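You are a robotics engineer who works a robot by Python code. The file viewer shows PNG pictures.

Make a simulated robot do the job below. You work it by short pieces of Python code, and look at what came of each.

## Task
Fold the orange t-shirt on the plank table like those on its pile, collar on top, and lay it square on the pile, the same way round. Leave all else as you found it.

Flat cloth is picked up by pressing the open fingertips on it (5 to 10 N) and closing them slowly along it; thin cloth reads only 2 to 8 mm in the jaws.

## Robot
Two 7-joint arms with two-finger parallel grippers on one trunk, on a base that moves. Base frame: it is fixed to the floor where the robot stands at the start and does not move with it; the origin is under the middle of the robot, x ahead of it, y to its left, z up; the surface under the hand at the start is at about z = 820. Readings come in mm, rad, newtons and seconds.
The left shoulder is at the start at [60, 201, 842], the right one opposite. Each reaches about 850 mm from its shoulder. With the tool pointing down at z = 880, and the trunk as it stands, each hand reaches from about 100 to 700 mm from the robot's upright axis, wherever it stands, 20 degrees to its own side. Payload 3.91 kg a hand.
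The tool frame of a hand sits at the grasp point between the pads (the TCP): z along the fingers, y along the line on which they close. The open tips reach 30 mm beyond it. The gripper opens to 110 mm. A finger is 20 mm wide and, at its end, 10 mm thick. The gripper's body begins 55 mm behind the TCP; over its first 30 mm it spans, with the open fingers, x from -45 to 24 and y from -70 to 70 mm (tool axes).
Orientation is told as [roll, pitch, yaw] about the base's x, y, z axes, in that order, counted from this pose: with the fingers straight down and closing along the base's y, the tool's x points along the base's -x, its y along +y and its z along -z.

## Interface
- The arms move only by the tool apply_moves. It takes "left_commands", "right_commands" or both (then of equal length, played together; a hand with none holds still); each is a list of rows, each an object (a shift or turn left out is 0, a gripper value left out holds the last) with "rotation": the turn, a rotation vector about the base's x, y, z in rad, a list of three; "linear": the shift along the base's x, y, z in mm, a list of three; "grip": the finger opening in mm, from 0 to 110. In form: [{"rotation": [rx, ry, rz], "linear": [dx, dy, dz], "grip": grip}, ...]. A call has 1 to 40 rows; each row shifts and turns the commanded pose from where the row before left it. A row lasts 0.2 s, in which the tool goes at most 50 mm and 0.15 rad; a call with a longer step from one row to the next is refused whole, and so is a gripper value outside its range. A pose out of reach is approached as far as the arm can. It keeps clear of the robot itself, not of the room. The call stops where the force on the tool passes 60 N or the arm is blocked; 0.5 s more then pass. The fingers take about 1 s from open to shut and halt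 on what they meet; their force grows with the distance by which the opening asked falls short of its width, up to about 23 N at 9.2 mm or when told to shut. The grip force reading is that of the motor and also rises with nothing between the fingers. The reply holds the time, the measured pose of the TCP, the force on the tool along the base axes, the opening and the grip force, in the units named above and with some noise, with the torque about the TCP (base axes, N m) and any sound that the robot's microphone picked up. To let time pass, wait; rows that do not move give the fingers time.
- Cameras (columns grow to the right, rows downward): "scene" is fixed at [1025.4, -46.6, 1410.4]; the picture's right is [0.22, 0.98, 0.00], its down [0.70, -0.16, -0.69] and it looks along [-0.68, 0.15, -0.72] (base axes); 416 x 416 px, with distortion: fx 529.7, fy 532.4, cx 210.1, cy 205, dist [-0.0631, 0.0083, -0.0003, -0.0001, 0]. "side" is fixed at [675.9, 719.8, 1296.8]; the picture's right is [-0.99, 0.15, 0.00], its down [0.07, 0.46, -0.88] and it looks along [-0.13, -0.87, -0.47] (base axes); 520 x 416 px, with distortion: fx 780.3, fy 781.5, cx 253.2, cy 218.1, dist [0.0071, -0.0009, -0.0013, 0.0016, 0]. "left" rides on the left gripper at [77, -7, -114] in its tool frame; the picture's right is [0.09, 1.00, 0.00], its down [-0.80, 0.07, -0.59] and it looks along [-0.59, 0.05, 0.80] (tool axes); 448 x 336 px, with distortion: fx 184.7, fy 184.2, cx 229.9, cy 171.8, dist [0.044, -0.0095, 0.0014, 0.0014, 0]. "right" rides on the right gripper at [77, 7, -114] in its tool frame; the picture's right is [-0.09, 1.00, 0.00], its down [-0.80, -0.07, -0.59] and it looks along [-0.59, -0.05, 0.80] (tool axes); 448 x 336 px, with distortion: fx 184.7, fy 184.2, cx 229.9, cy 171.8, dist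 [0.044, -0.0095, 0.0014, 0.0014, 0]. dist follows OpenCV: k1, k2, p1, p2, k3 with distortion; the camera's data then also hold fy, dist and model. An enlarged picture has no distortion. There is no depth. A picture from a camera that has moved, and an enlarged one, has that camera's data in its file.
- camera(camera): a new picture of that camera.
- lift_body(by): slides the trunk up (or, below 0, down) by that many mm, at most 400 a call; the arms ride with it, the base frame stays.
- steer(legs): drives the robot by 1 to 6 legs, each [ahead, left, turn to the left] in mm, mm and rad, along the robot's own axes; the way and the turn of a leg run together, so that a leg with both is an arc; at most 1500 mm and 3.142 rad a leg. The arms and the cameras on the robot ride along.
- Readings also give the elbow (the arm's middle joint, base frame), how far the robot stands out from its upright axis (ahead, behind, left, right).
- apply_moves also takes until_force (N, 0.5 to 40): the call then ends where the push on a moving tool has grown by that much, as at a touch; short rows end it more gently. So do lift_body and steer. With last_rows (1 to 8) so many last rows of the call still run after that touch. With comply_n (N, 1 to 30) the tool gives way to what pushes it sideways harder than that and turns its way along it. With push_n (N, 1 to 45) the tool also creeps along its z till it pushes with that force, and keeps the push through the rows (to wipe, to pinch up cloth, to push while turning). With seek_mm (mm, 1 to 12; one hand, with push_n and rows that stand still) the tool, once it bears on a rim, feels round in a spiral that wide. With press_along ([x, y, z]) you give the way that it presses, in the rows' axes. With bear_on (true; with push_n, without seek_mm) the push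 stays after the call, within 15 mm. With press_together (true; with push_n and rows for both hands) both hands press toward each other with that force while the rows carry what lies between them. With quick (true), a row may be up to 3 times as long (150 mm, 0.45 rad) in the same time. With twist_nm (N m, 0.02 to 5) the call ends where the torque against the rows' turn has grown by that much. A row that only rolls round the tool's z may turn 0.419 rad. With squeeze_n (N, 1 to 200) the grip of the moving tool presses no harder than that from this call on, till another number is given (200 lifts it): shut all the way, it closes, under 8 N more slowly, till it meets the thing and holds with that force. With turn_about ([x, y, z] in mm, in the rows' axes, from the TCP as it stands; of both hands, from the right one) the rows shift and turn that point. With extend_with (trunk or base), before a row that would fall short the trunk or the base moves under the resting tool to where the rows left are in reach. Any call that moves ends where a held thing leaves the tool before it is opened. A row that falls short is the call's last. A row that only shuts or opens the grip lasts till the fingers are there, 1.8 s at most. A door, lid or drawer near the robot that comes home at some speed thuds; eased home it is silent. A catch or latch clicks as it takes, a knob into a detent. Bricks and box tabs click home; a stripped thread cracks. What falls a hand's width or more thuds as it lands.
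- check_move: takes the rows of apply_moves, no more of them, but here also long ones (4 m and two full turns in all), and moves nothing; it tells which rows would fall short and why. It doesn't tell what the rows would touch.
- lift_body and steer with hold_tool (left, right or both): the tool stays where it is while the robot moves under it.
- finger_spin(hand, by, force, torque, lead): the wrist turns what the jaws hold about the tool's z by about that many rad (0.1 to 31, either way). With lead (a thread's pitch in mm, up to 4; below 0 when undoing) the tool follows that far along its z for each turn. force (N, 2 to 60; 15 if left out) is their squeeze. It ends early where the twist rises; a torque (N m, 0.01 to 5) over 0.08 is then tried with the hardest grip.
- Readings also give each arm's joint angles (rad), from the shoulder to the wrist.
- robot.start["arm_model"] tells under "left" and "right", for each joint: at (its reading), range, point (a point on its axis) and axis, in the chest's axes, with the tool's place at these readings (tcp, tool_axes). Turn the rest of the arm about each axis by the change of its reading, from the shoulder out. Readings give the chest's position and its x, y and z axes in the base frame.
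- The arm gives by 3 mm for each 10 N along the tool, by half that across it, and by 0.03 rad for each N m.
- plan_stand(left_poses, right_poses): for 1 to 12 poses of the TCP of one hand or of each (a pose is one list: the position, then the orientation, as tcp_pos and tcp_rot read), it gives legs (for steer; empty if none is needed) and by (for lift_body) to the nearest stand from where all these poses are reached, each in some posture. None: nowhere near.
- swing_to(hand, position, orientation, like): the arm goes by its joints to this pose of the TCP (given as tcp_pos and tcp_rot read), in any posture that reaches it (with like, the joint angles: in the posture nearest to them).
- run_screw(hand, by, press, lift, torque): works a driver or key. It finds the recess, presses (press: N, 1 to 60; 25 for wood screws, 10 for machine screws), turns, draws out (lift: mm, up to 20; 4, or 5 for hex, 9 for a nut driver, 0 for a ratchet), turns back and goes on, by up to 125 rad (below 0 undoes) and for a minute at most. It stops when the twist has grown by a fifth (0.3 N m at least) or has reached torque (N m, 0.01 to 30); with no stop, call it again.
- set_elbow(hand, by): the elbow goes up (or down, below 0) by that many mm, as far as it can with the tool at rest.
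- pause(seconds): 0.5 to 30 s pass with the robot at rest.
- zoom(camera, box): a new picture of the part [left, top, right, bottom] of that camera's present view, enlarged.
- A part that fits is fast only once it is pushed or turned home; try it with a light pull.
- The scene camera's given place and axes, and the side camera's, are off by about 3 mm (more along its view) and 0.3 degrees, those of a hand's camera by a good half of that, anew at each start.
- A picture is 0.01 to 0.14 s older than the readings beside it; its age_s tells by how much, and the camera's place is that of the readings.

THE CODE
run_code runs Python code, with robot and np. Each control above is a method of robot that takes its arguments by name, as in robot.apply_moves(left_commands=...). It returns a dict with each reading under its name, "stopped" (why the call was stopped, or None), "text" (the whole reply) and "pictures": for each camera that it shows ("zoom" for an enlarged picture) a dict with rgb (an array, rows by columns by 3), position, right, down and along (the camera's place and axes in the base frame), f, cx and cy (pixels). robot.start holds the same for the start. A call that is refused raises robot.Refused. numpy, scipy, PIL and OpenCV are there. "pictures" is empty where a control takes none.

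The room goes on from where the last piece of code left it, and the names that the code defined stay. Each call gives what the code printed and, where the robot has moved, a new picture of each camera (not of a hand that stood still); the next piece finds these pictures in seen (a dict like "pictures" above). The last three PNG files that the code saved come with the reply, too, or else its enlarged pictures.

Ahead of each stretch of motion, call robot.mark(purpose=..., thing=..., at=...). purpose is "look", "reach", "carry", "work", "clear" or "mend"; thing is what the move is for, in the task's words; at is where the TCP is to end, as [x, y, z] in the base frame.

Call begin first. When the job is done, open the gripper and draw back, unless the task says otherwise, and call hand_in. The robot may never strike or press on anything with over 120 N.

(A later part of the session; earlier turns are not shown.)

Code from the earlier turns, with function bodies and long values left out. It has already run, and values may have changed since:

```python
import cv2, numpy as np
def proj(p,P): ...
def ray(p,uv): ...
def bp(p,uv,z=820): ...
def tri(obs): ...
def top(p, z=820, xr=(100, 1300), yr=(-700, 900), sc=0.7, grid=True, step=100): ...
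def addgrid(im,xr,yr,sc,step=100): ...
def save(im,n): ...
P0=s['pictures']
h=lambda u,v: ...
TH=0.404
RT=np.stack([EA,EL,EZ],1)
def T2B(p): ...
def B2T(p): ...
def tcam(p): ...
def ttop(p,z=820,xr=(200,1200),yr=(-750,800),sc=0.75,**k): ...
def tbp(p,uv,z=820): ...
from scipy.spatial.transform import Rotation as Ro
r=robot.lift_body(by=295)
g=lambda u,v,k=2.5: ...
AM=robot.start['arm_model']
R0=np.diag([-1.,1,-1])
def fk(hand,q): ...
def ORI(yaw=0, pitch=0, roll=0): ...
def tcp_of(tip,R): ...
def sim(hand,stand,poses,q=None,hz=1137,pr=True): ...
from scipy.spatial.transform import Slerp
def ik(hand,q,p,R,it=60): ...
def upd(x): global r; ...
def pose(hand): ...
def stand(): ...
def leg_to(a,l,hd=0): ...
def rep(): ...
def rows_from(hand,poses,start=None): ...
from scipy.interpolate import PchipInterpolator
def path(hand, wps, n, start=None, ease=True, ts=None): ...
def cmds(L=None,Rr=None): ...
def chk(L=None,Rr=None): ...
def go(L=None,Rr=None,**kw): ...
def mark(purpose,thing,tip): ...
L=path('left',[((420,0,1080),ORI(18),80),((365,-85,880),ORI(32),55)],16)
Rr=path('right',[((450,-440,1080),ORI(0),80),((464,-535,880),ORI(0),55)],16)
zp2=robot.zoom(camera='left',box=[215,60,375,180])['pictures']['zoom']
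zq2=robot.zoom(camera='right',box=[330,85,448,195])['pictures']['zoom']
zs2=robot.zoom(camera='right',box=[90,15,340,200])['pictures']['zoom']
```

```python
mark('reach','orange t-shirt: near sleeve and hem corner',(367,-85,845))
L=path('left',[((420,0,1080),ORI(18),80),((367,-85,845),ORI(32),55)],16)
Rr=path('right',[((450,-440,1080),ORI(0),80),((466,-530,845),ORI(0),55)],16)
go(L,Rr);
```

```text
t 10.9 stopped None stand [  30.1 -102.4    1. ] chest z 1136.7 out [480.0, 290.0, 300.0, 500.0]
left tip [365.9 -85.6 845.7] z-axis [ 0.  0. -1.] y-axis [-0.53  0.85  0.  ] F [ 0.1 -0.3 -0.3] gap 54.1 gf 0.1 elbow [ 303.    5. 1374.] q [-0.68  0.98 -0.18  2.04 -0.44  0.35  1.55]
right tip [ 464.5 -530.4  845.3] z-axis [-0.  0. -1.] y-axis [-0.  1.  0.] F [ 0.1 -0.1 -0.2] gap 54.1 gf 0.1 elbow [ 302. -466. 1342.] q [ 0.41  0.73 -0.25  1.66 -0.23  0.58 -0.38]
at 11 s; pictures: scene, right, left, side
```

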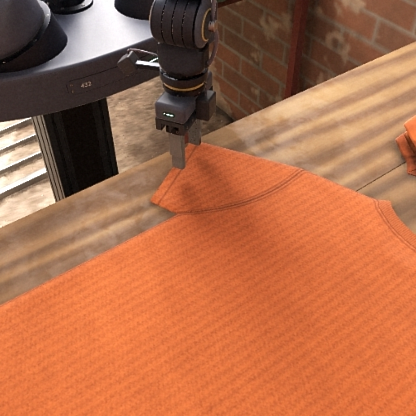

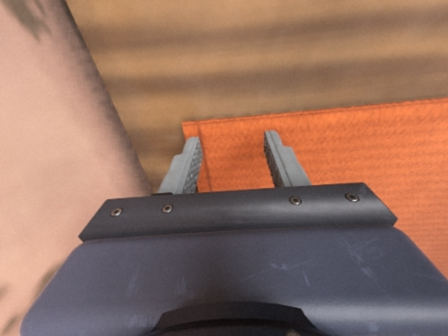

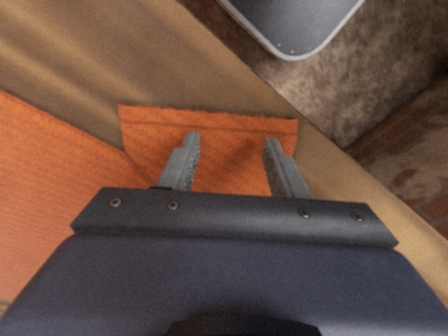

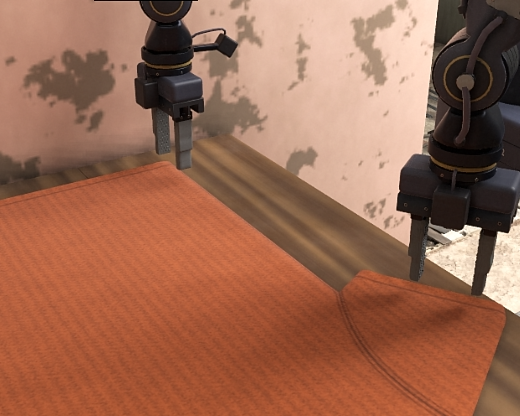

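```python
def footprint(hand,p=None,z=822,tip=None,R=None,gap=None,half=110,sc=3):
    p=seen[hand] if p is None else p
    t0,R0_=pose(hand); tip=t0 if tip is None else np.array(tip,float); R=R0_ if R is None else R; gap=r[hand+'_finger_gap'] if gap is None else gap
    xr=(int(tip[0])-half,int(tip[0])+half); yr=(int(tip[1])-half,int(tip[1])+half)
    im=ttop(p,z=z,xr=xr,yr=yr,sc=sc,step=20)
    for sgn in (-1,1):
        c=[tip+R@np.array([x,sgn*(gap/2+y),0]) for x,y in ((-10,0),(10,0),(10,10),(-10,10))]
        cv2.polylines(im,[np.array([[(yr[1]-q[1])*sc,(xr[1]-q[0])*sc] for q in c]).astype(np.int32)],True,(0,0,255),1)
    return im[:2*half*sc,:2*half*sc]
save(np.hstack([footprint('left'),footprint('right')]),'a.png')
```

```text
at 11 s; pictures: a.png
```

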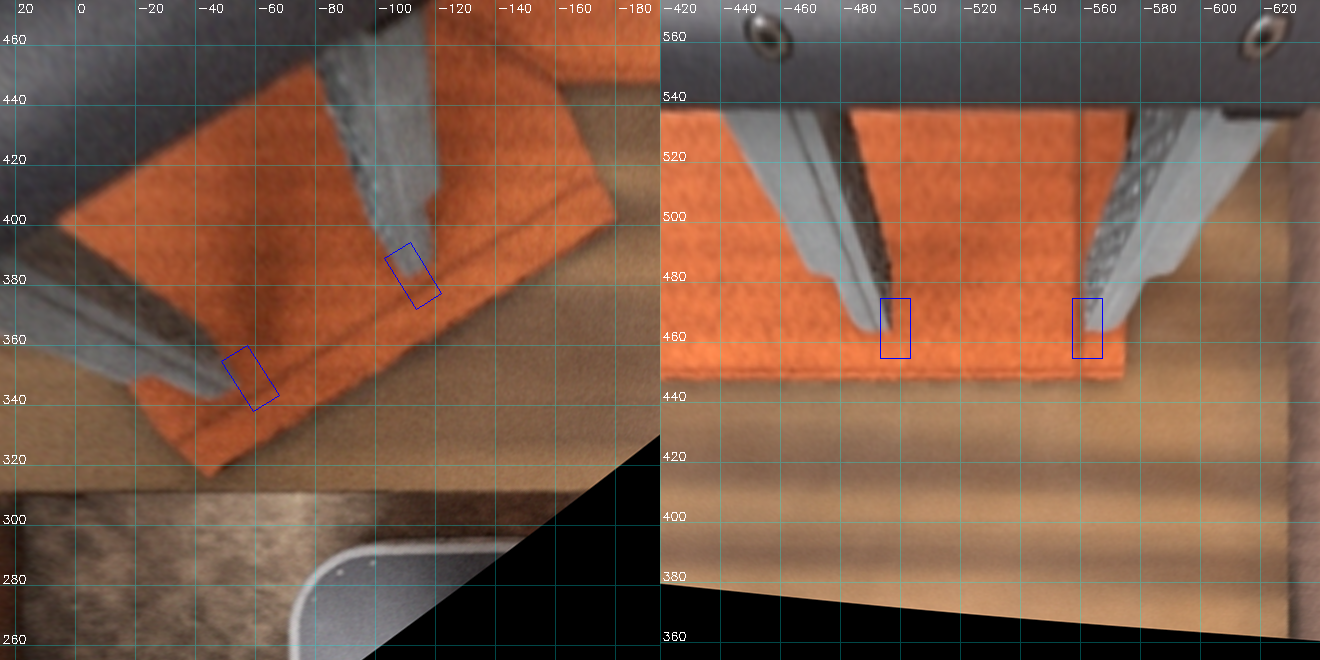

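```python
mark('reach','orange t-shirt: near sleeve and hem corner',(366,-85,821))
L=path('left',[((367,-85,826),ORI(32))],3); Rr=path('right',[((465,-530,826),ORI(0))],3)
go(L,Rr)
mark('work','orange t-shirt: pinch the near side',(366,-85,821))
def pinch_rows(g0,shift=(0,0,0),step=5,pre=4,post=3):
    gs=list(np.arange(g0-step,2.9,-step))+[0]
    d=T2B(np.array(shift,float))/len(gs)
    return [{'linear':[0,0,0]}]*pre+[{'linear':[float(v) for v in d],'grip':float(x)} for x in gs]+[{'linear':[0,0,0],'grip':0}]*post
upd(robot.apply_moves(left_commands=[{'linear':[0,0,0]}]*4,right_commands=[{'linear':[0,0,0]}]*4,push_n=7)); rep(); print(r['text'])
```

```text
t 11.9 stopped None stand [  30.1 -102.4    1. ] chest z 1136.7 out [480.0, 290.0, 300.0, 500.0]
left tip [366.9 -84.2 826.3] z-axis [ 0.  0. -1.] y-axis [-0.53  0.85  0.  ] F [-0.1 -0.1  0.1] gap 54.1 gf 0.1 elbow [ 313.   -6. 1360.] q [-0.68  1.04 -0.19  2.02 -0.45  0.3   1.55]
right tip [ 465.  -530.   826.2] z-axis [-0.  0. -1.] y-axis [-0.  1.  0.] F [-0.  -0.1  0. ] gap 54.1 gf 0.0 elbow [ 312. -469. 1329.] q [ 0.42  0.78 -0.25  1.64 -0.23  0.55 -0.38]
t 12.8 stopped None stand [  30.1 -102.4    1. ] chest z 1137.0 out [480.0, 290.0, 300.0, 500.0]
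left tip [366.9 -84.5 822.3] z-axis [ 0.  0. -1.] y-axis [-0.53  0.85  0.  ] F [-0.9  0.8  8.5] gap 54.1 gf 0.1 elbow [ 315.   -9. 1357.] q [-0.68  1.06 -0.2   2.02 -0.45  0.29  1.55]
right tip [ 464.7 -529.8  822.1] z-axis [ 0.  0. -1.] y-axis [-0.  1.  0.] F [-1.3  0.9  6.5] gap 54.1 gf 0.0 elbow [ 315. -470. 1326.] q [ 0.42  0.79 -0.25  1.64 -0.23  0.54 -0.38]
time: 12.8
left_tcp_pos: [370.6, 66.5, 852.3]
left_tcp_rot: [0.002, -0.002, 0.965]
left_wrist_force: [-1.1, 0.4, 8.5]
left_mean force: [-0.01, -0.1, 2.58]
left_torque: [0.03, 0.03, 0.01]
left_finger_gap: 54.1
left_grasp_force: 0.1
left_joint angles: [-0.681, 1.058, -0.197, 2.018, -0.447, 0.291, 1.55]
left_elbow: [293.0, 115.0, 1357.0]
right_tcp_pos: [635.6, -304.5, 852.1]
right_tcp_rot: [0.0, 0.0, 0.407]
right_wrist_force: [-1.5, 0.3, 6.5]
right_mean force: [-0.66, 0.01, 2.82]
right_torque: [-0.01, -0.03, -0.01]
right_finger_gap: 54.1
right_grasp_force: 0.0
right_joint angles: [0.424, 0.794, -0.246, 1.641, -0.229, 0.538, -0.38]
right_elbow: [474.0, -308.0, 1326.0]
left joints allow a turn about the tool's z of: [5.236, -2.967]
right joints allow a turn about the tool's z of: [4.363, -3.142]
trunk travel left (down, up): [-581.0, 9.0]
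robot x, y, heading: [67.9, -82.3, 0.421]
stands out: [480.0, 290.0, 300.0, 500.0]
chest position: [66.3, -80.5, 1137.0]
chest axes: [[0.9121, 0.4099, -0.0013], [-0.4099, 0.9121, 0.0008], [0.0015, -0.0002, 1.0]]
at 13 s; pictures: scene, right, left, side
```

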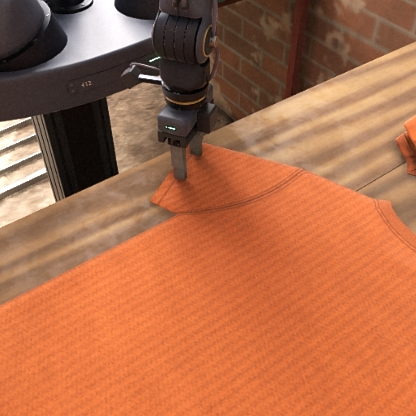

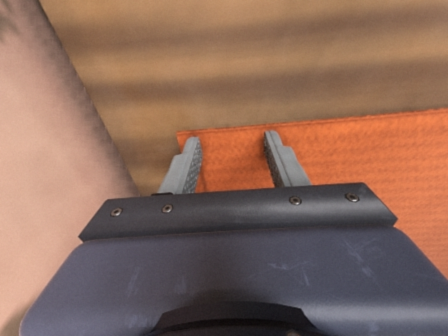

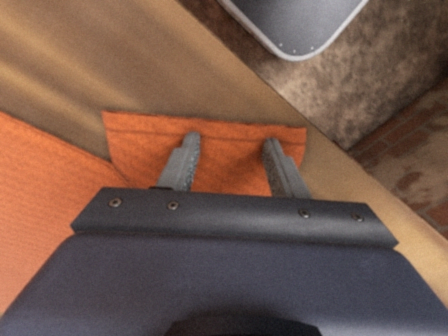

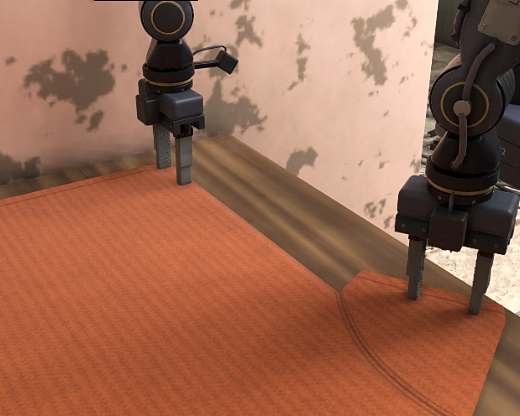

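```python
upd(robot.apply_moves(left_commands=pinch_rows(54,pre=0),right_commands=pinch_rows(54,(0,18,0),pre=0),push_n=7)); rep()
a=robot.zoom(camera='side',box=[110,90,260,210])['pictures']['zoom']
b=robot.zoom(camera='side',box=[340,210,520,354])['pictures']['zoom']
```

```text
t 19.5 stopped None stand [  30.1 -102.4    1. ] chest z 1136.7 out [480.0, 290.0, 300.0, 480.0]
left tip [367.6 -85.8 822.4] z-axis [-0. -0. -1.] y-axis [-0.53  0.85 -0.  ] F [ 0.5 -0.2  6.8] gap 6.2 gf 3.2 elbow [ 315.   -9. 1357.] q [-0.68  1.06 -0.19  2.02 -0.44  0.29  1.55]
right tip [ 465.9 -512.4  822.1] z-axis [ 0. -0. -1.] y-axis [ 0.  1. -0.] F [-0.2 -1.4  5.6] gap 6.9 gf 4.7 elbow [ 318. -460. 1330.] q [ 0.38  0.79 -0.26  1.68 -0.23  0.51 -0.33]
at 20 s; pictures: scene, right, left, side, 036_zoom.png, 037_zoom.png
```

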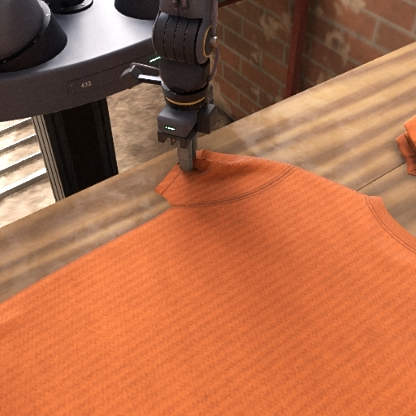

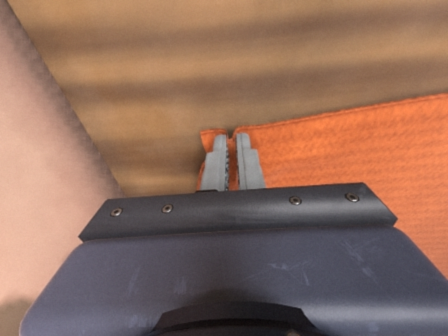

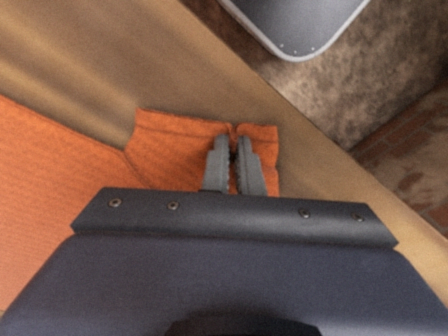

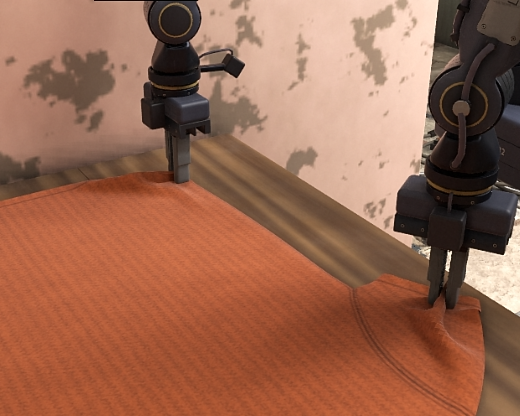

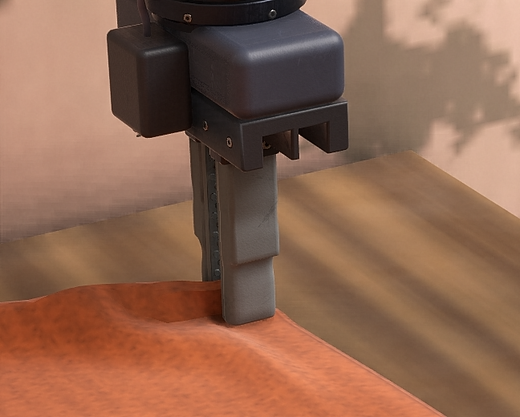

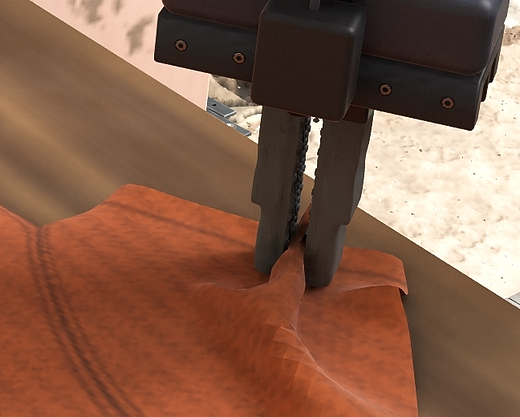

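```python
def both(z=822,xr=(280,900),yr=(-680,250),sc=0.68,P=None,names=('scene','side')):
    P=seen if P is None else P
    return np.hstack([ttop(P[n],z=z,xr=xr,yr=yr,sc=sc,step=50) for n in names])
save(ttop(seen['scene'],z=822,xr=(280,900),yr=(-560,250),sc=1.4,step=50),'a.png')
save(ttop(P0['scene'],z=822,xr=(280,900),yr=(-560,250),sc=1.4,step=50),'b.png')
save(ttop(seen['side'],z=822,xr=(280,900),yr=(-680,130),sc=1.4,step=50),'c.png')
print(r['text'])
```

```text
time: 19.5
left_tcp_pos: [371.7, 65.7, 852.4]
left_tcp_rot: [-0.002, 0.002, 0.965]
left_wrist_force: [0.5, 0.0, 6.8]
left_mean force: [0.77, 0.28, 6.96]
left_torque: [0.0, 0.0, 0.0]
left_finger_gap: 6.2
left_grasp_force: 3.2
left_joint angles: [-0.675, 1.056, -0.194, 2.016, -0.445, 0.293, 1.546]
left_elbow: [293.0, 116.0, 1357.0]
right_tcp_pos: [629.6, -288.0, 852.1]
right_tcp_rot: [-0.002, -0.005, 0.402]
right_wrist_force: [0.4, -1.4, 5.6]
right_mean force: [0.14, -1.77, 7.11]
right_torque: [-0.03, -0.05, -0.01]
right_finger_gap: 6.9
right_grasp_force: 4.7
right_joint angles: [0.375, 0.791, -0.264, 1.679, -0.23, 0.508, -0.333]
right_elbow: [473.0, -298.0, 1330.0]
left joints allow a turn about the tool's z of: [5.236, -2.967]
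right joints allow a turn about the tool's z of: [4.363, -3.316]
trunk travel left (down, up): [-581.0, 9.0]
robot x, y, heading: [67.9, -82.3, 0.421]
stands out: [480.0, 290.0, 300.0, 480.0]
chest position: [66.8, -80.7, 1136.7]
chest axes: [[0.9121, 0.41, -0.0016], [-0.41, 0.9121, 0.0011], [0.0019, -0.0003, 1.0]]
at 20 s; pictures: a.png, b.png, c.png
```

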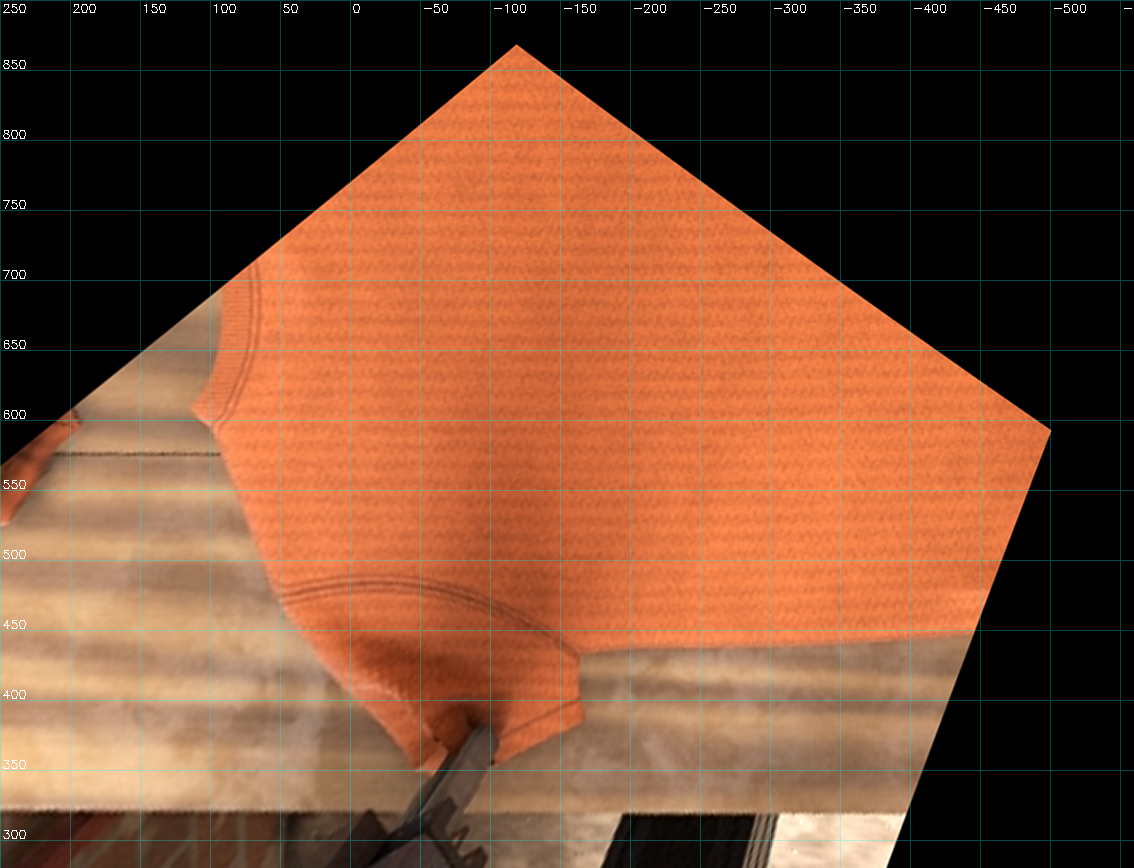

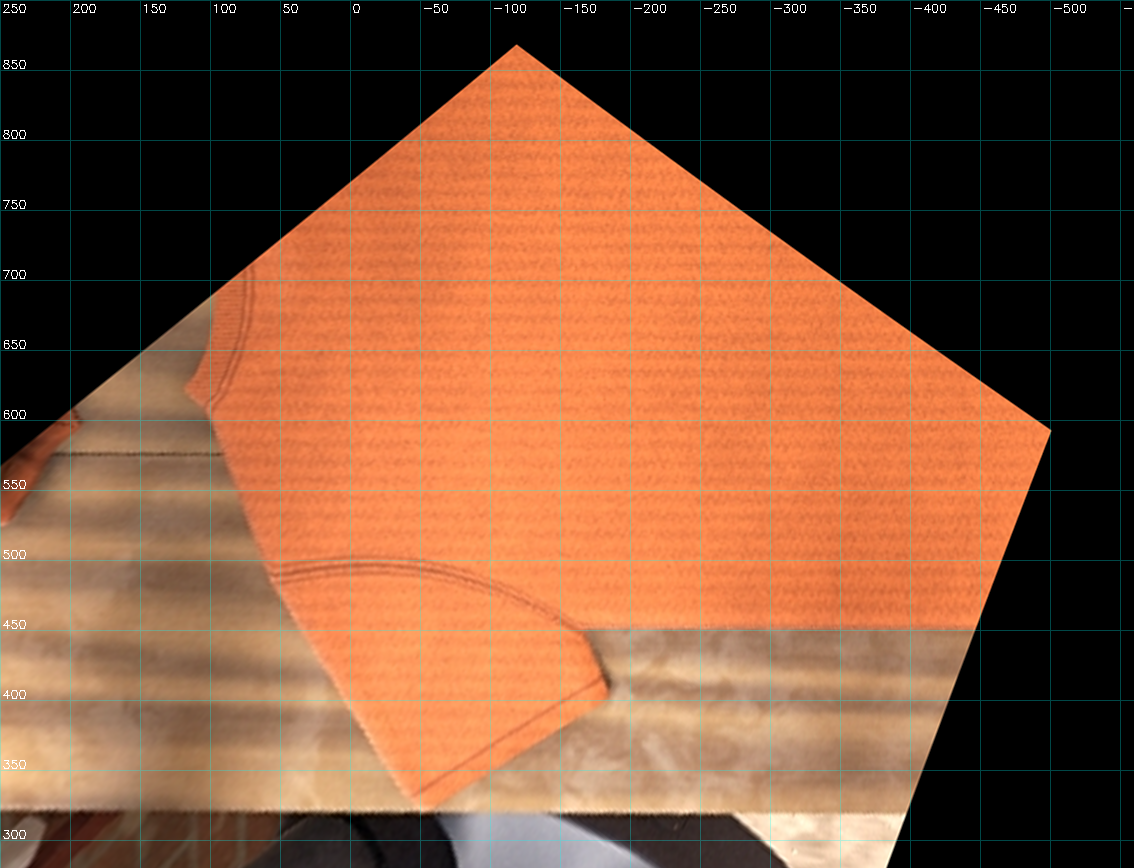

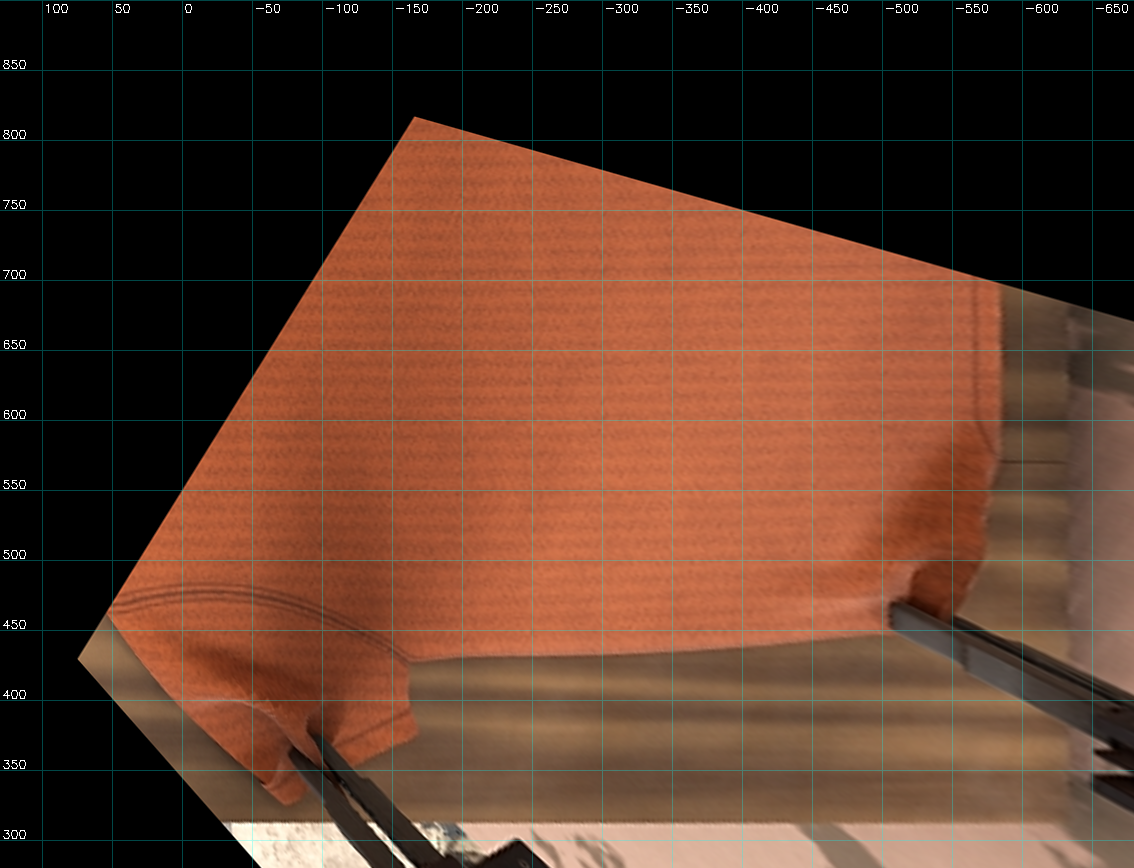

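```python
L=path('left',[((385,-86,885),ORI(28,0)),((455,-86,945),ORI(14,3)),((535,-86,965),ORI(0,8)),((590,-86,955),ORI(-8,14))],12,ts=[0,.3,.6,.85,1])
Rr=path('right',[((474,-512,852),ORI(0,0)),((505,-512,880),ORI(0,3)),((540,-512,890),ORI(0,8)),((565,-512,886),ORI(0,14))],12,ts=[0,.3,.6,.85,1])
chk(L,Rr)
qL=sim('left',stand(),[x[:2] for x in L[3::4]]); qR=sim('right',stand(),[x[:2] for x in Rr[3::4]])
for a_ in (120,220,320):
    qL=sim('left',(a_,-105,0),[L[-1][:2]],qL); qR=sim('right',(a_,-105,0),[Rr[-1][:2]],qR)
qL=sim('left',(320,-105,0),[((700,-86,835),ORI(-25,40)),((850,-86,900),ORI(-25,10)),((1010,-88,822),ORI(-32,-8))],qL); qR=sim('right',(320,-105,0),[((615,-512,835),ORI(0,40)),((915,-530,822),ORI(0,0)),((750,-512,835),ORI(0,-15))],qR)
zc=robot.zoom(camera='scene',box=[0,60,180,240])['pictures']['zoom']
```

```text
left_commands 12 max step 34.6 0.102
right_commands 12 max step 15.8 0.049
every row is in reach
left [385. -86. 885.] err 0.1 0.0 elbow [ 296.   36. 1393.] q [-0.62  0.87 -0.11  2.   -0.45  0.5   1.43]
left [485. -86. 956.] err 0.0 0.0 elbow [ 325.   89. 1376.] q [-0.38  0.87  0.1   1.56 -0.41  1.    0.87]
left [590. -86. 955.] err 0.0 0.0 elbow [ 391.   66. 1277.] q [-0.27  1.22  0.18  0.84 -0.4   1.48  0.37]
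right [ 474. -512.  852.] err 0.0 0.0 elbow [ 309. -456. 1346.] q [ 0.34  0.74 -0.26  1.66 -0.23  0.59 -0.33]
right [ 518. -512.  886.] err 0.0 0.0 elbow [ 326. -443. 1337.] q [ 0.28  0.79 -0.26  1.42 -0.22  0.88 -0.29]
right [ 565. -512.  886.] err 0.0 0.0 elbow [ 371. -430. 1280.] q [ 0.27  1.01 -0.26  1.   -0.2   1.24 -0.28]
left [590. -86. 955.] err 0.0 0.0 elbow [ 447.   93. 1343.] q [-0.26  0.97  0.19  1.37 -0.39  1.22  0.52]
right [ 565. -512.  886.] err 0.1 0.0 elbow [ 415. -442. 1337.] q [ 0.24  0.81 -0.29  1.44 -0.25  1.01 -0.27]
left [590. -86. 955.] err 0.1 0.0 elbow [ 508.  106. 1386.] q [-0.32  0.8   0.2   1.77 -0.38  1.02  0.67]
right [ 565. -512.  886.] err 0.2 0.0 elbow [ 468. -449. 1378.] q [ 0.27  0.62 -0.35  1.82 -0.31  0.79 -0.29]
left [590. -86. 955.] err 0.0 0.0 elbow [ 570.  108. 1416.] q [-0.41  0.67  0.23  2.09 -0.36  0.84  0.84]
right [ 565. -512.  886.] err 0.0 0.0 elbow [ 523. -455. 1404.] q [ 0.32  0.47 -0.44  2.12 -0.42  0.6  -0.33]
left [700 -86 835] err 0.0 0.0 elbow [ 705.   92. 1225.] q [-0.1   1.33  0.27  1.28 -0.35  1.35  0.19]
left [850 -86 900] err 0.1 0.0 elbow [ 681.   85. 1287.] q [-0.2   1.16  0.23  1.16 -0.51  1.19  0.2 ]
left [1010  -88  822] err 0.0 0.0 elbow [ 710.   35. 1159.] q [-0.19  1.57  0.2   0.48 -0.64  1.1  -0.1 ]
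right [ 615 -512  835] err 0.0 0.0 elbow [ 644. -444. 1294.] q [ 0.28  0.96 -0.4   1.59 -0.33  1.12 -0.24]
right [ 915 -530  822] err 0.1 0.0 elbow [ 670. -450. 1232.] q [ 0.34  1.15 -0.2   0.89 -0.17  0.97 -0.32]
right [ 750 -512  835] err 0.0 0.0 elbow [ 567. -492. 1348.] q [ 0.49  0.69 -0.16  1.9  -0.22  0.16 -0.43]
at 21 s; pictures: scene, side, 040_zoom.png
```

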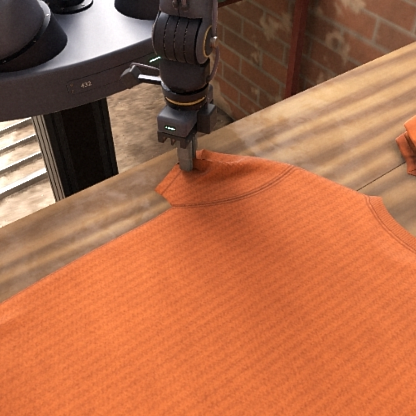

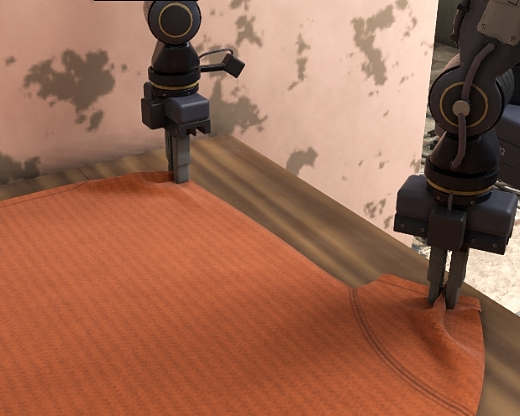

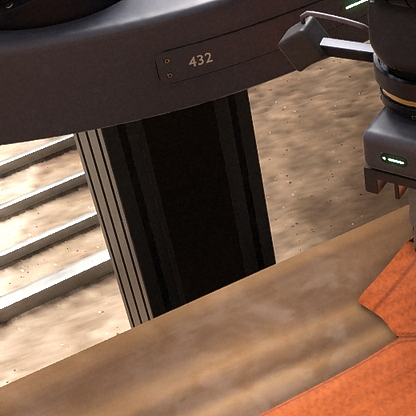

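```python
x0,y0,hd=r['robot x, y, heading']; Rr_=Ro.from_euler('z',hd).as_matrix(); o=Rr_.T@(zc['position']-[x0,y0,0]); d=ray(zc,[(247,90),(274,263),(103,128),(146,320)])@Rr_
for x in (-40,-60,-80,-100,-120): print(x,(o+d*((x-o[0])/d[:,0])[:,None])[:,1].round().tolist())
mark('work','orange t-shirt: fold the near side in',(590,-86,955))
L=[(a,b,0) for a,b,c in L]; Rr=[(a,b,0) for a,b,c in Rr]
go(L,Rr);
```

```text
-40 [47.0, 44.0, -99.0, -110.0]
-60 [55.0, 53.0, -94.0, -105.0]
-80 [64.0, 61.0, -88.0, -99.0]
-100 [73.0, 70.0, -83.0, -94.0]
-120 [82.0, 79.0, -77.0, -89.0]
t 23.9 stopped None stand [  30.1 -102.4    1. ] chest z 1136.7 out [680.0, 290.0, 290.0, 480.0]
left tip [588.8 -85.1 952.9] z-axis [-0.24 -0.   -0.97] y-axis [ 0.14  0.99 -0.04] F [ 0.7 -0.2 -0.1] gap 3.9 gf 23.1 elbow [ 388.   67. 1281.] q [-0.29  1.2   0.15  0.86 -0.38  1.46  0.36]
right tip [ 564.6 -511.2  884.2] z-axis [-0.24  0.   -0.97] y-axis [0. 1. 0.] F [-0.3  0.1  0. ] gap 6.2 gf 3.3 elbow [ 368. -428. 1282.] q [ 0.27  1.   -0.26  1.01 -0.2   1.24 -0.28]
at 24 s; pictures: scene, right, left, side
```

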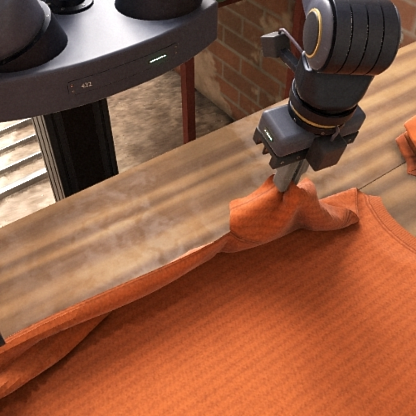

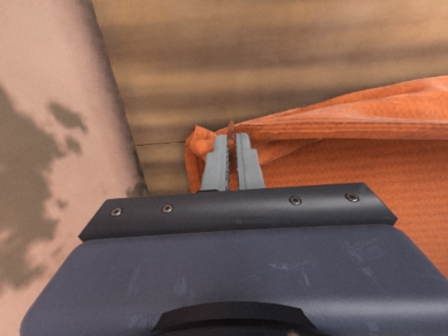

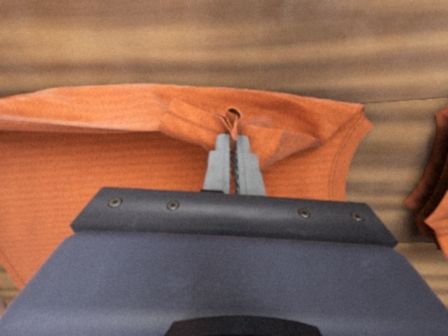

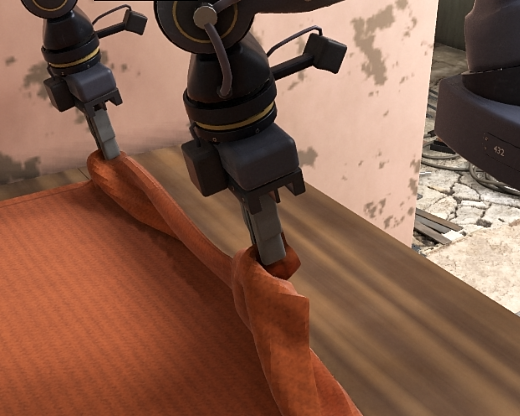

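```python
a=robot.zoom(camera='side',box=[40,110,260,286])['pictures']['zoom']
b=robot.zoom(camera='right',box=[150,80,330,215])['pictures']['zoom']
save(np.hstack([cv2.resize(a['rgb'],(750,600)),cv2.resize(b['rgb'],(800,600))]),'a.png')
save(ttop(seen['left'],z=826,xr=(400,900),yr=(-560,250),sc=1.4,step=50),'b.png')
save(ttop(seen['right'],z=826,xr=(400,900),yr=(-660,-100),sc=1.4,step=50),'c.png')
```

```text
at 24 s; pictures: a.png, b.png, c.png
```

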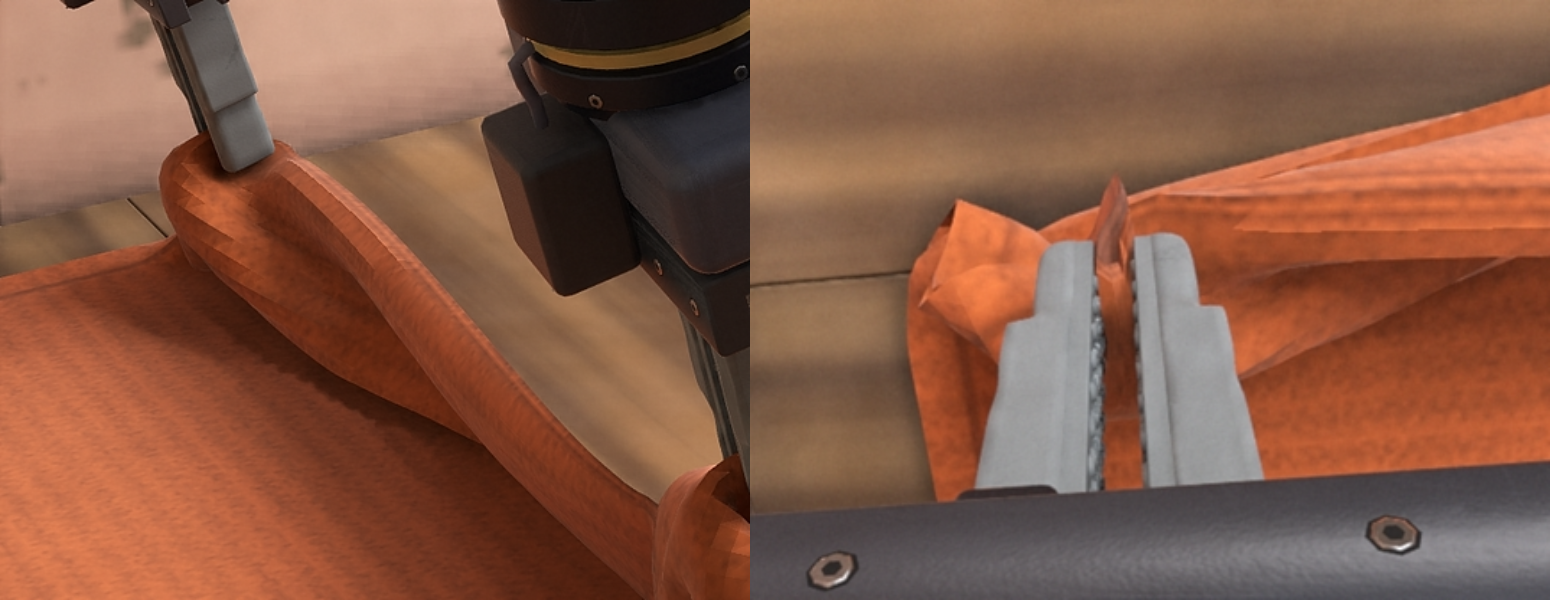

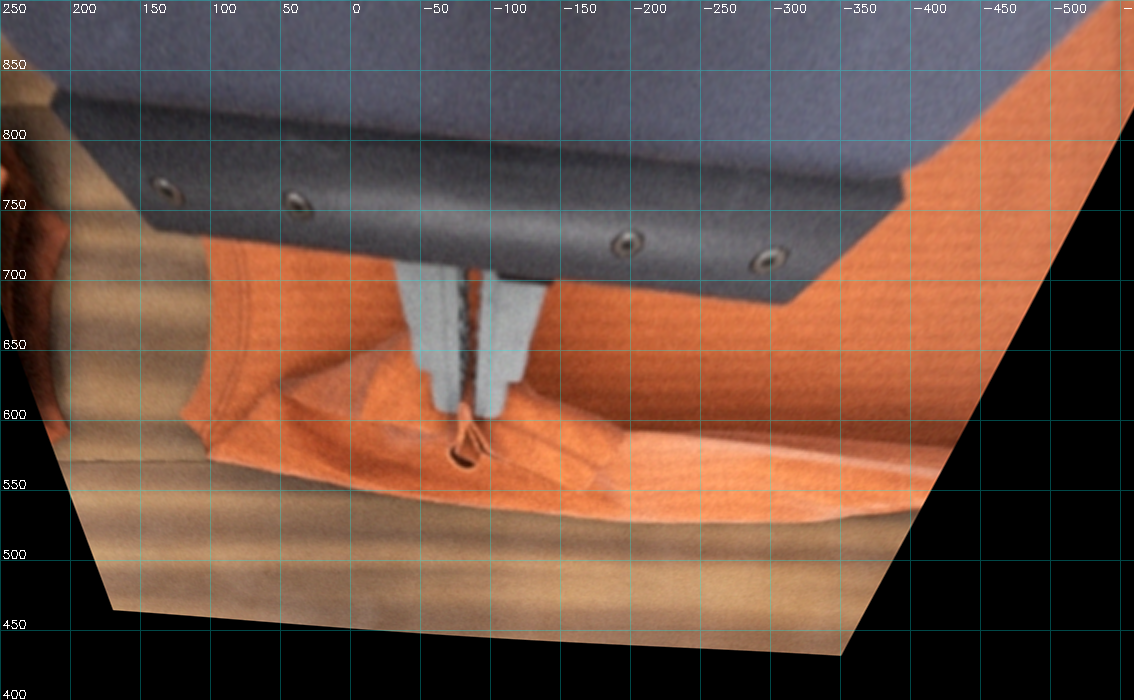

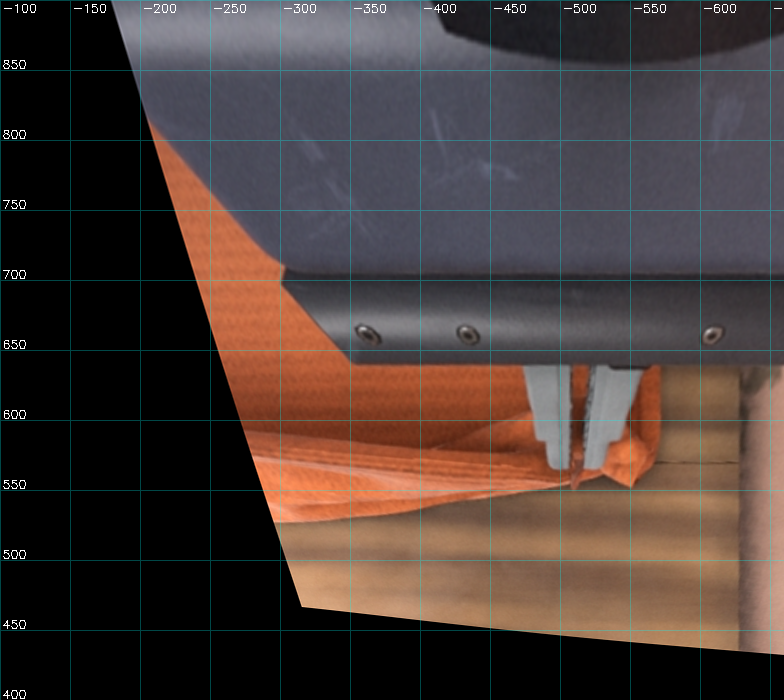

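```python
mark('work','orange t-shirt: fold the near side in',(590,-86,955))
upd(robot.steer(legs=[leg_to(315,-105,0)],hold_tool='both')); rep()
L=path('left',[((645,-86,925),ORI(-18,28),0),((692,-86,850),ORI(-28,42),0)],8,ts=[0,.5,1])
Rr=path('right',[((598,-512,870),ORI(0,28),0),((620,-512,842),ORI(0,42),0)],8,ts=[0,.5,1])
chk(L,Rr)
```

```text
t 30.7 stopped None stand [ 3.125e+02 -9.990e+01  1.000e-01] chest z 1136.1 out [390.0, 290.0, 290.0, 470.0]
left tip [589.4 -85.9 952.4] z-axis [-0.24  0.   -0.97] y-axis [ 0.14  0.99 -0.03] F [ 0.9 -0.3 -0.2] gap 3.9 gf 22.6 elbow [ 566.  107. 1414.] q [-0.43  0.68  0.22  2.08 -0.36  0.85  0.83]
right tip [ 563.8 -512.   884.1] z-axis [-0.25  0.01 -0.97] y-axis [0.   1.   0.01] F [-0.2  0.3 -0.1] gap 6.2 gf 4.3 elbow [ 518. -454. 1402.] q [ 0.34  0.47 -0.43  2.1  -0.41  0.62 -0.34]
left_commands 8 max step 26.5 0.091
right_commands 8 max step 12.5 0.074
every row is in reach
at 31 s; pictures: scene, side
```

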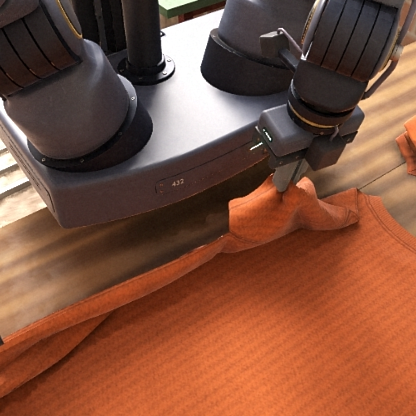

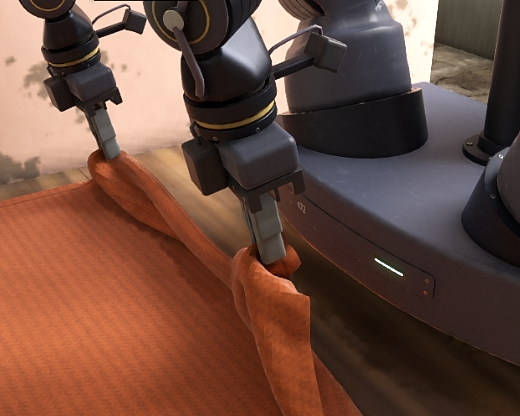

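```python
np.set_printoptions(suppress=True)
mark('work','orange t-shirt: fold the near side in',(688,-86,850))
L=path('left',[((645,-86,925),ORI(-18,30),0),((688,-86,852),ORI(-28,46),0)],8,ts=[0,.5,1])
Rr=path('right',[((594,-512,870),ORI(0,30),0),((612,-512,846),ORI(0,46),0)],8,ts=[0,.5,1])
go(L,Rr)
```

```text
t 33.3 stopped None stand [312.4 -99.9   0.1] chest z 1136.1 out [610.0, 290.0, 290.0, 470.0]
left tip [687.2 -86.  852. ] z-axis [-0.72 -0.   -0.69] y-axis [ 0.33  0.88 -0.34] F [ 2.1 -0.8  0.3] gap 3.9 gf 23.2 elbow [ 700.   93. 1221.] q [-0.11  1.34  0.27  1.24 -0.28  1.47  0.12]
right tip [ 611.6 -511.5  846. ] z-axis [-0.72 -0.   -0.7 ] y-axis [ 0.  1. -0.] F [-0.3 -0.1  0.5] gap 3.9 gf 17.6 elbow [ 645. -438. 1285.] q [ 0.27  0.99 -0.4   1.52 -0.33  1.26 -0.24]
at 33 s; pictures: scene, right, left, side
```

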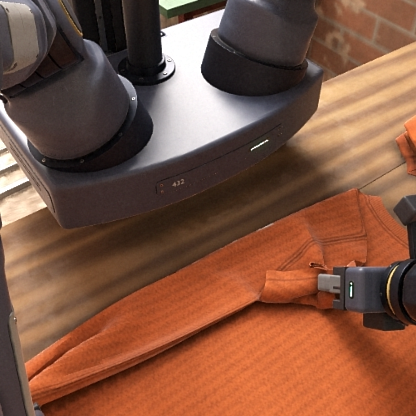

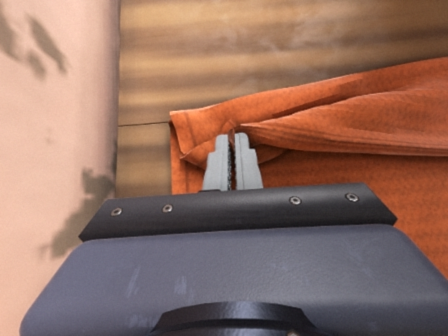

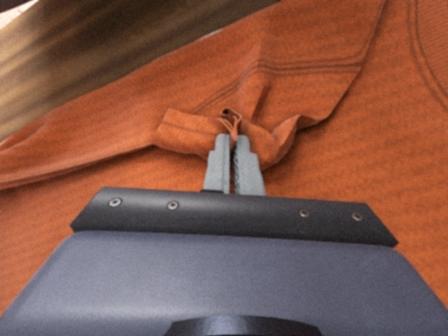

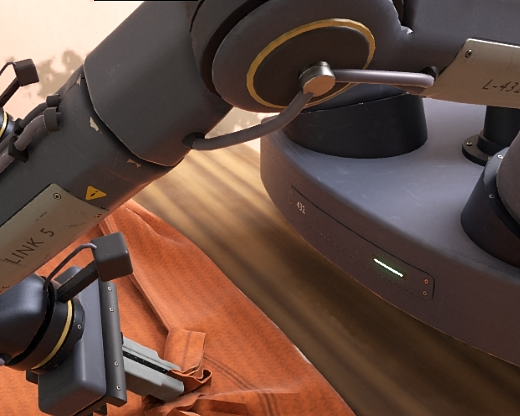

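```python
save(ttop(seen['scene'],z=828,xr=(400,880),yr=(-560,250),sc=1.4,step=50),'a.png')
save(ttop(seen['side'],z=828,xr=(400,880),yr=(-680,130),sc=1.4,step=50),'b.png')
save(np.hstack([ttop(seen['left'],z=828,xr=(400,800),yr=(-350,200),sc=1.4,step=50),ttop(seen['right'],z=828,xr=(400,800),yr=(-660,-300),sc=1.4,step=50)]),'c.png')
```

```text
at 33 s; pictures: a.png, b.png, c.png
```

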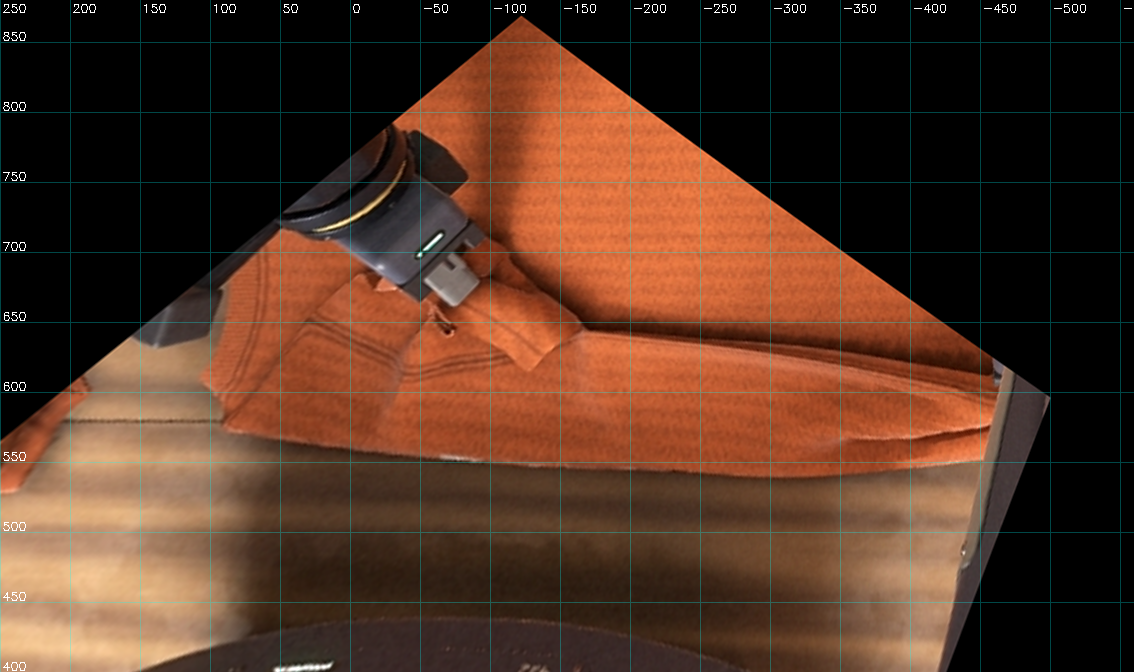

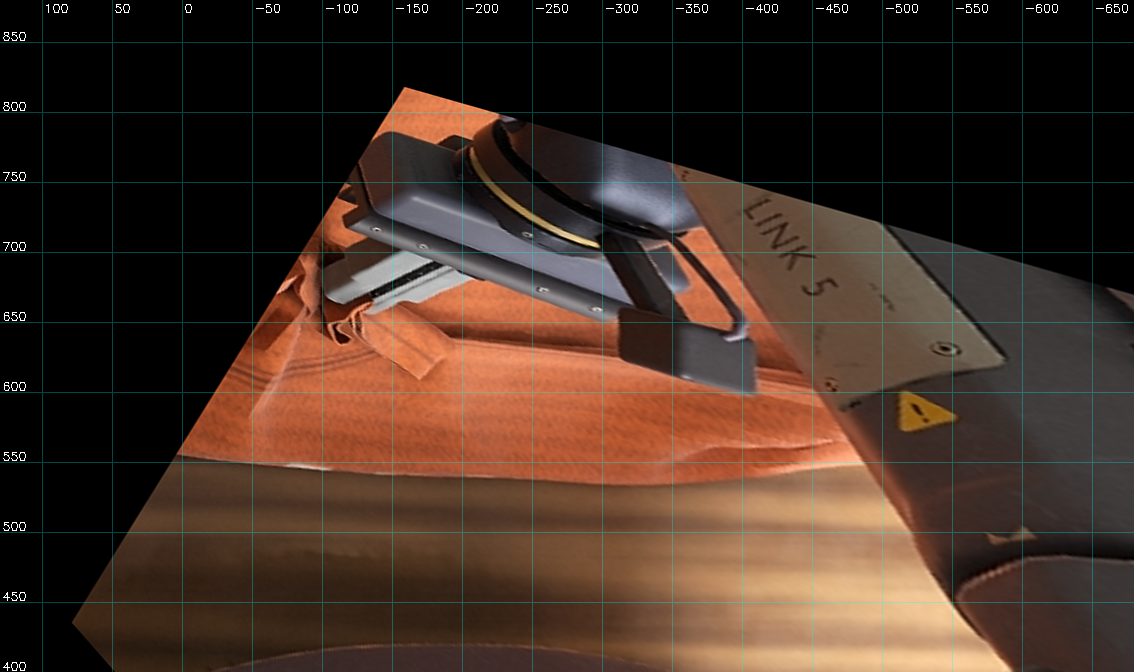

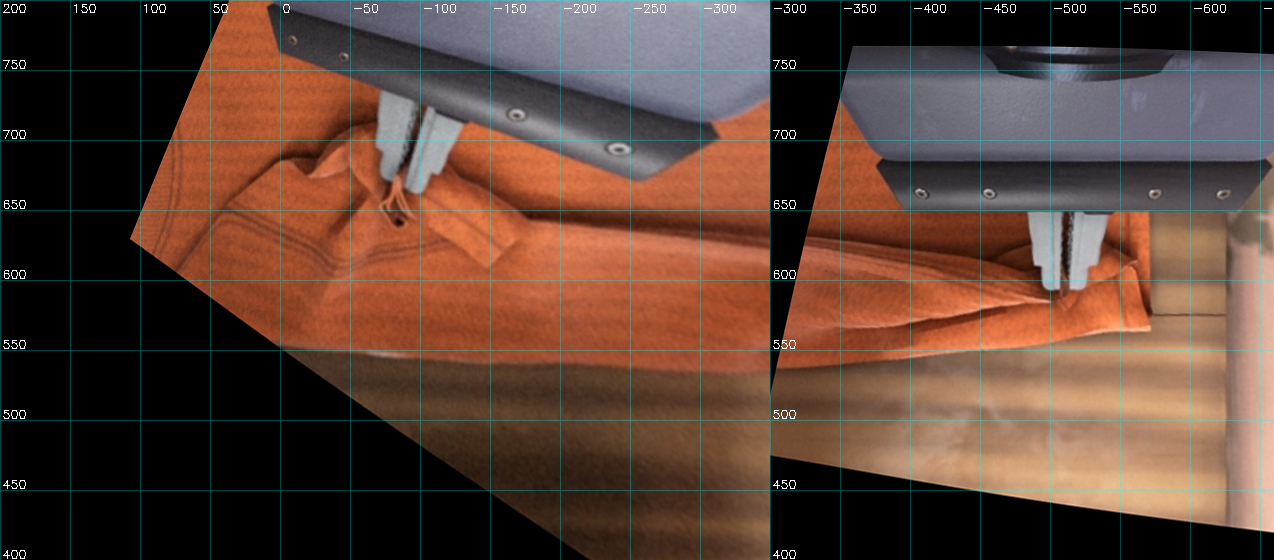

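```python
mark('work','orange t-shirt: fold the near side in',(678,-72,846))
L=path('left',[((678,-72,846),ORI(-20,60),0)],5)
Rr=path('right',[((604,-518,842),ORI(0,60),0)],5)
chk(L,Rr)
go(L,Rr)
save(ttop(seen['scene'],z=828,xr=(400,880),yr=(-560,250),sc=1.4,step=50),'a.png')
save(np.hstack([ttop(seen['left'],z=828,xr=(400,800),yr=(-350,200),sc=1.4,step=50),ttop(seen['right'],z=828,xr=(400,800),yr=(-660,-300),sc=1.4,step=50)]),'c.png')
```

```text
left_commands 5 max step 4.6 0.068
right_commands 5 max step 3.0 0.06
every row is in reach
t 34.8 stopped None stand [312.4 -99.9   0.1] chest z 1136.1 out [630.0, 290.0, 290.0, 470.0]
left tip [678.3 -71.7 845.9] z-axis [-0.87 -0.01 -0.5 ] y-axis [ 0.17  0.94 -0.3 ] F [ 2.4 -1.9  0.8] gap 3.9 gf 22.5 elbow [ 708.   87. 1174.] q [-0.07  1.48  0.23  1.06 -0.2   1.71  0.18]
right tip [ 604.3 -518.2  842. ] z-axis [-0.87  0.   -0.5 ] y-axis [-0.  1.  0.] F [-0.3  1.2  0.7] gap 3.7 gf 22.8 elbow [ 670. -435. 1229.] q [ 0.3   1.17 -0.42  1.32 -0.34  1.52 -0.27]
at 35 s; pictures: scene, right, left, side, a.png, c.png
```

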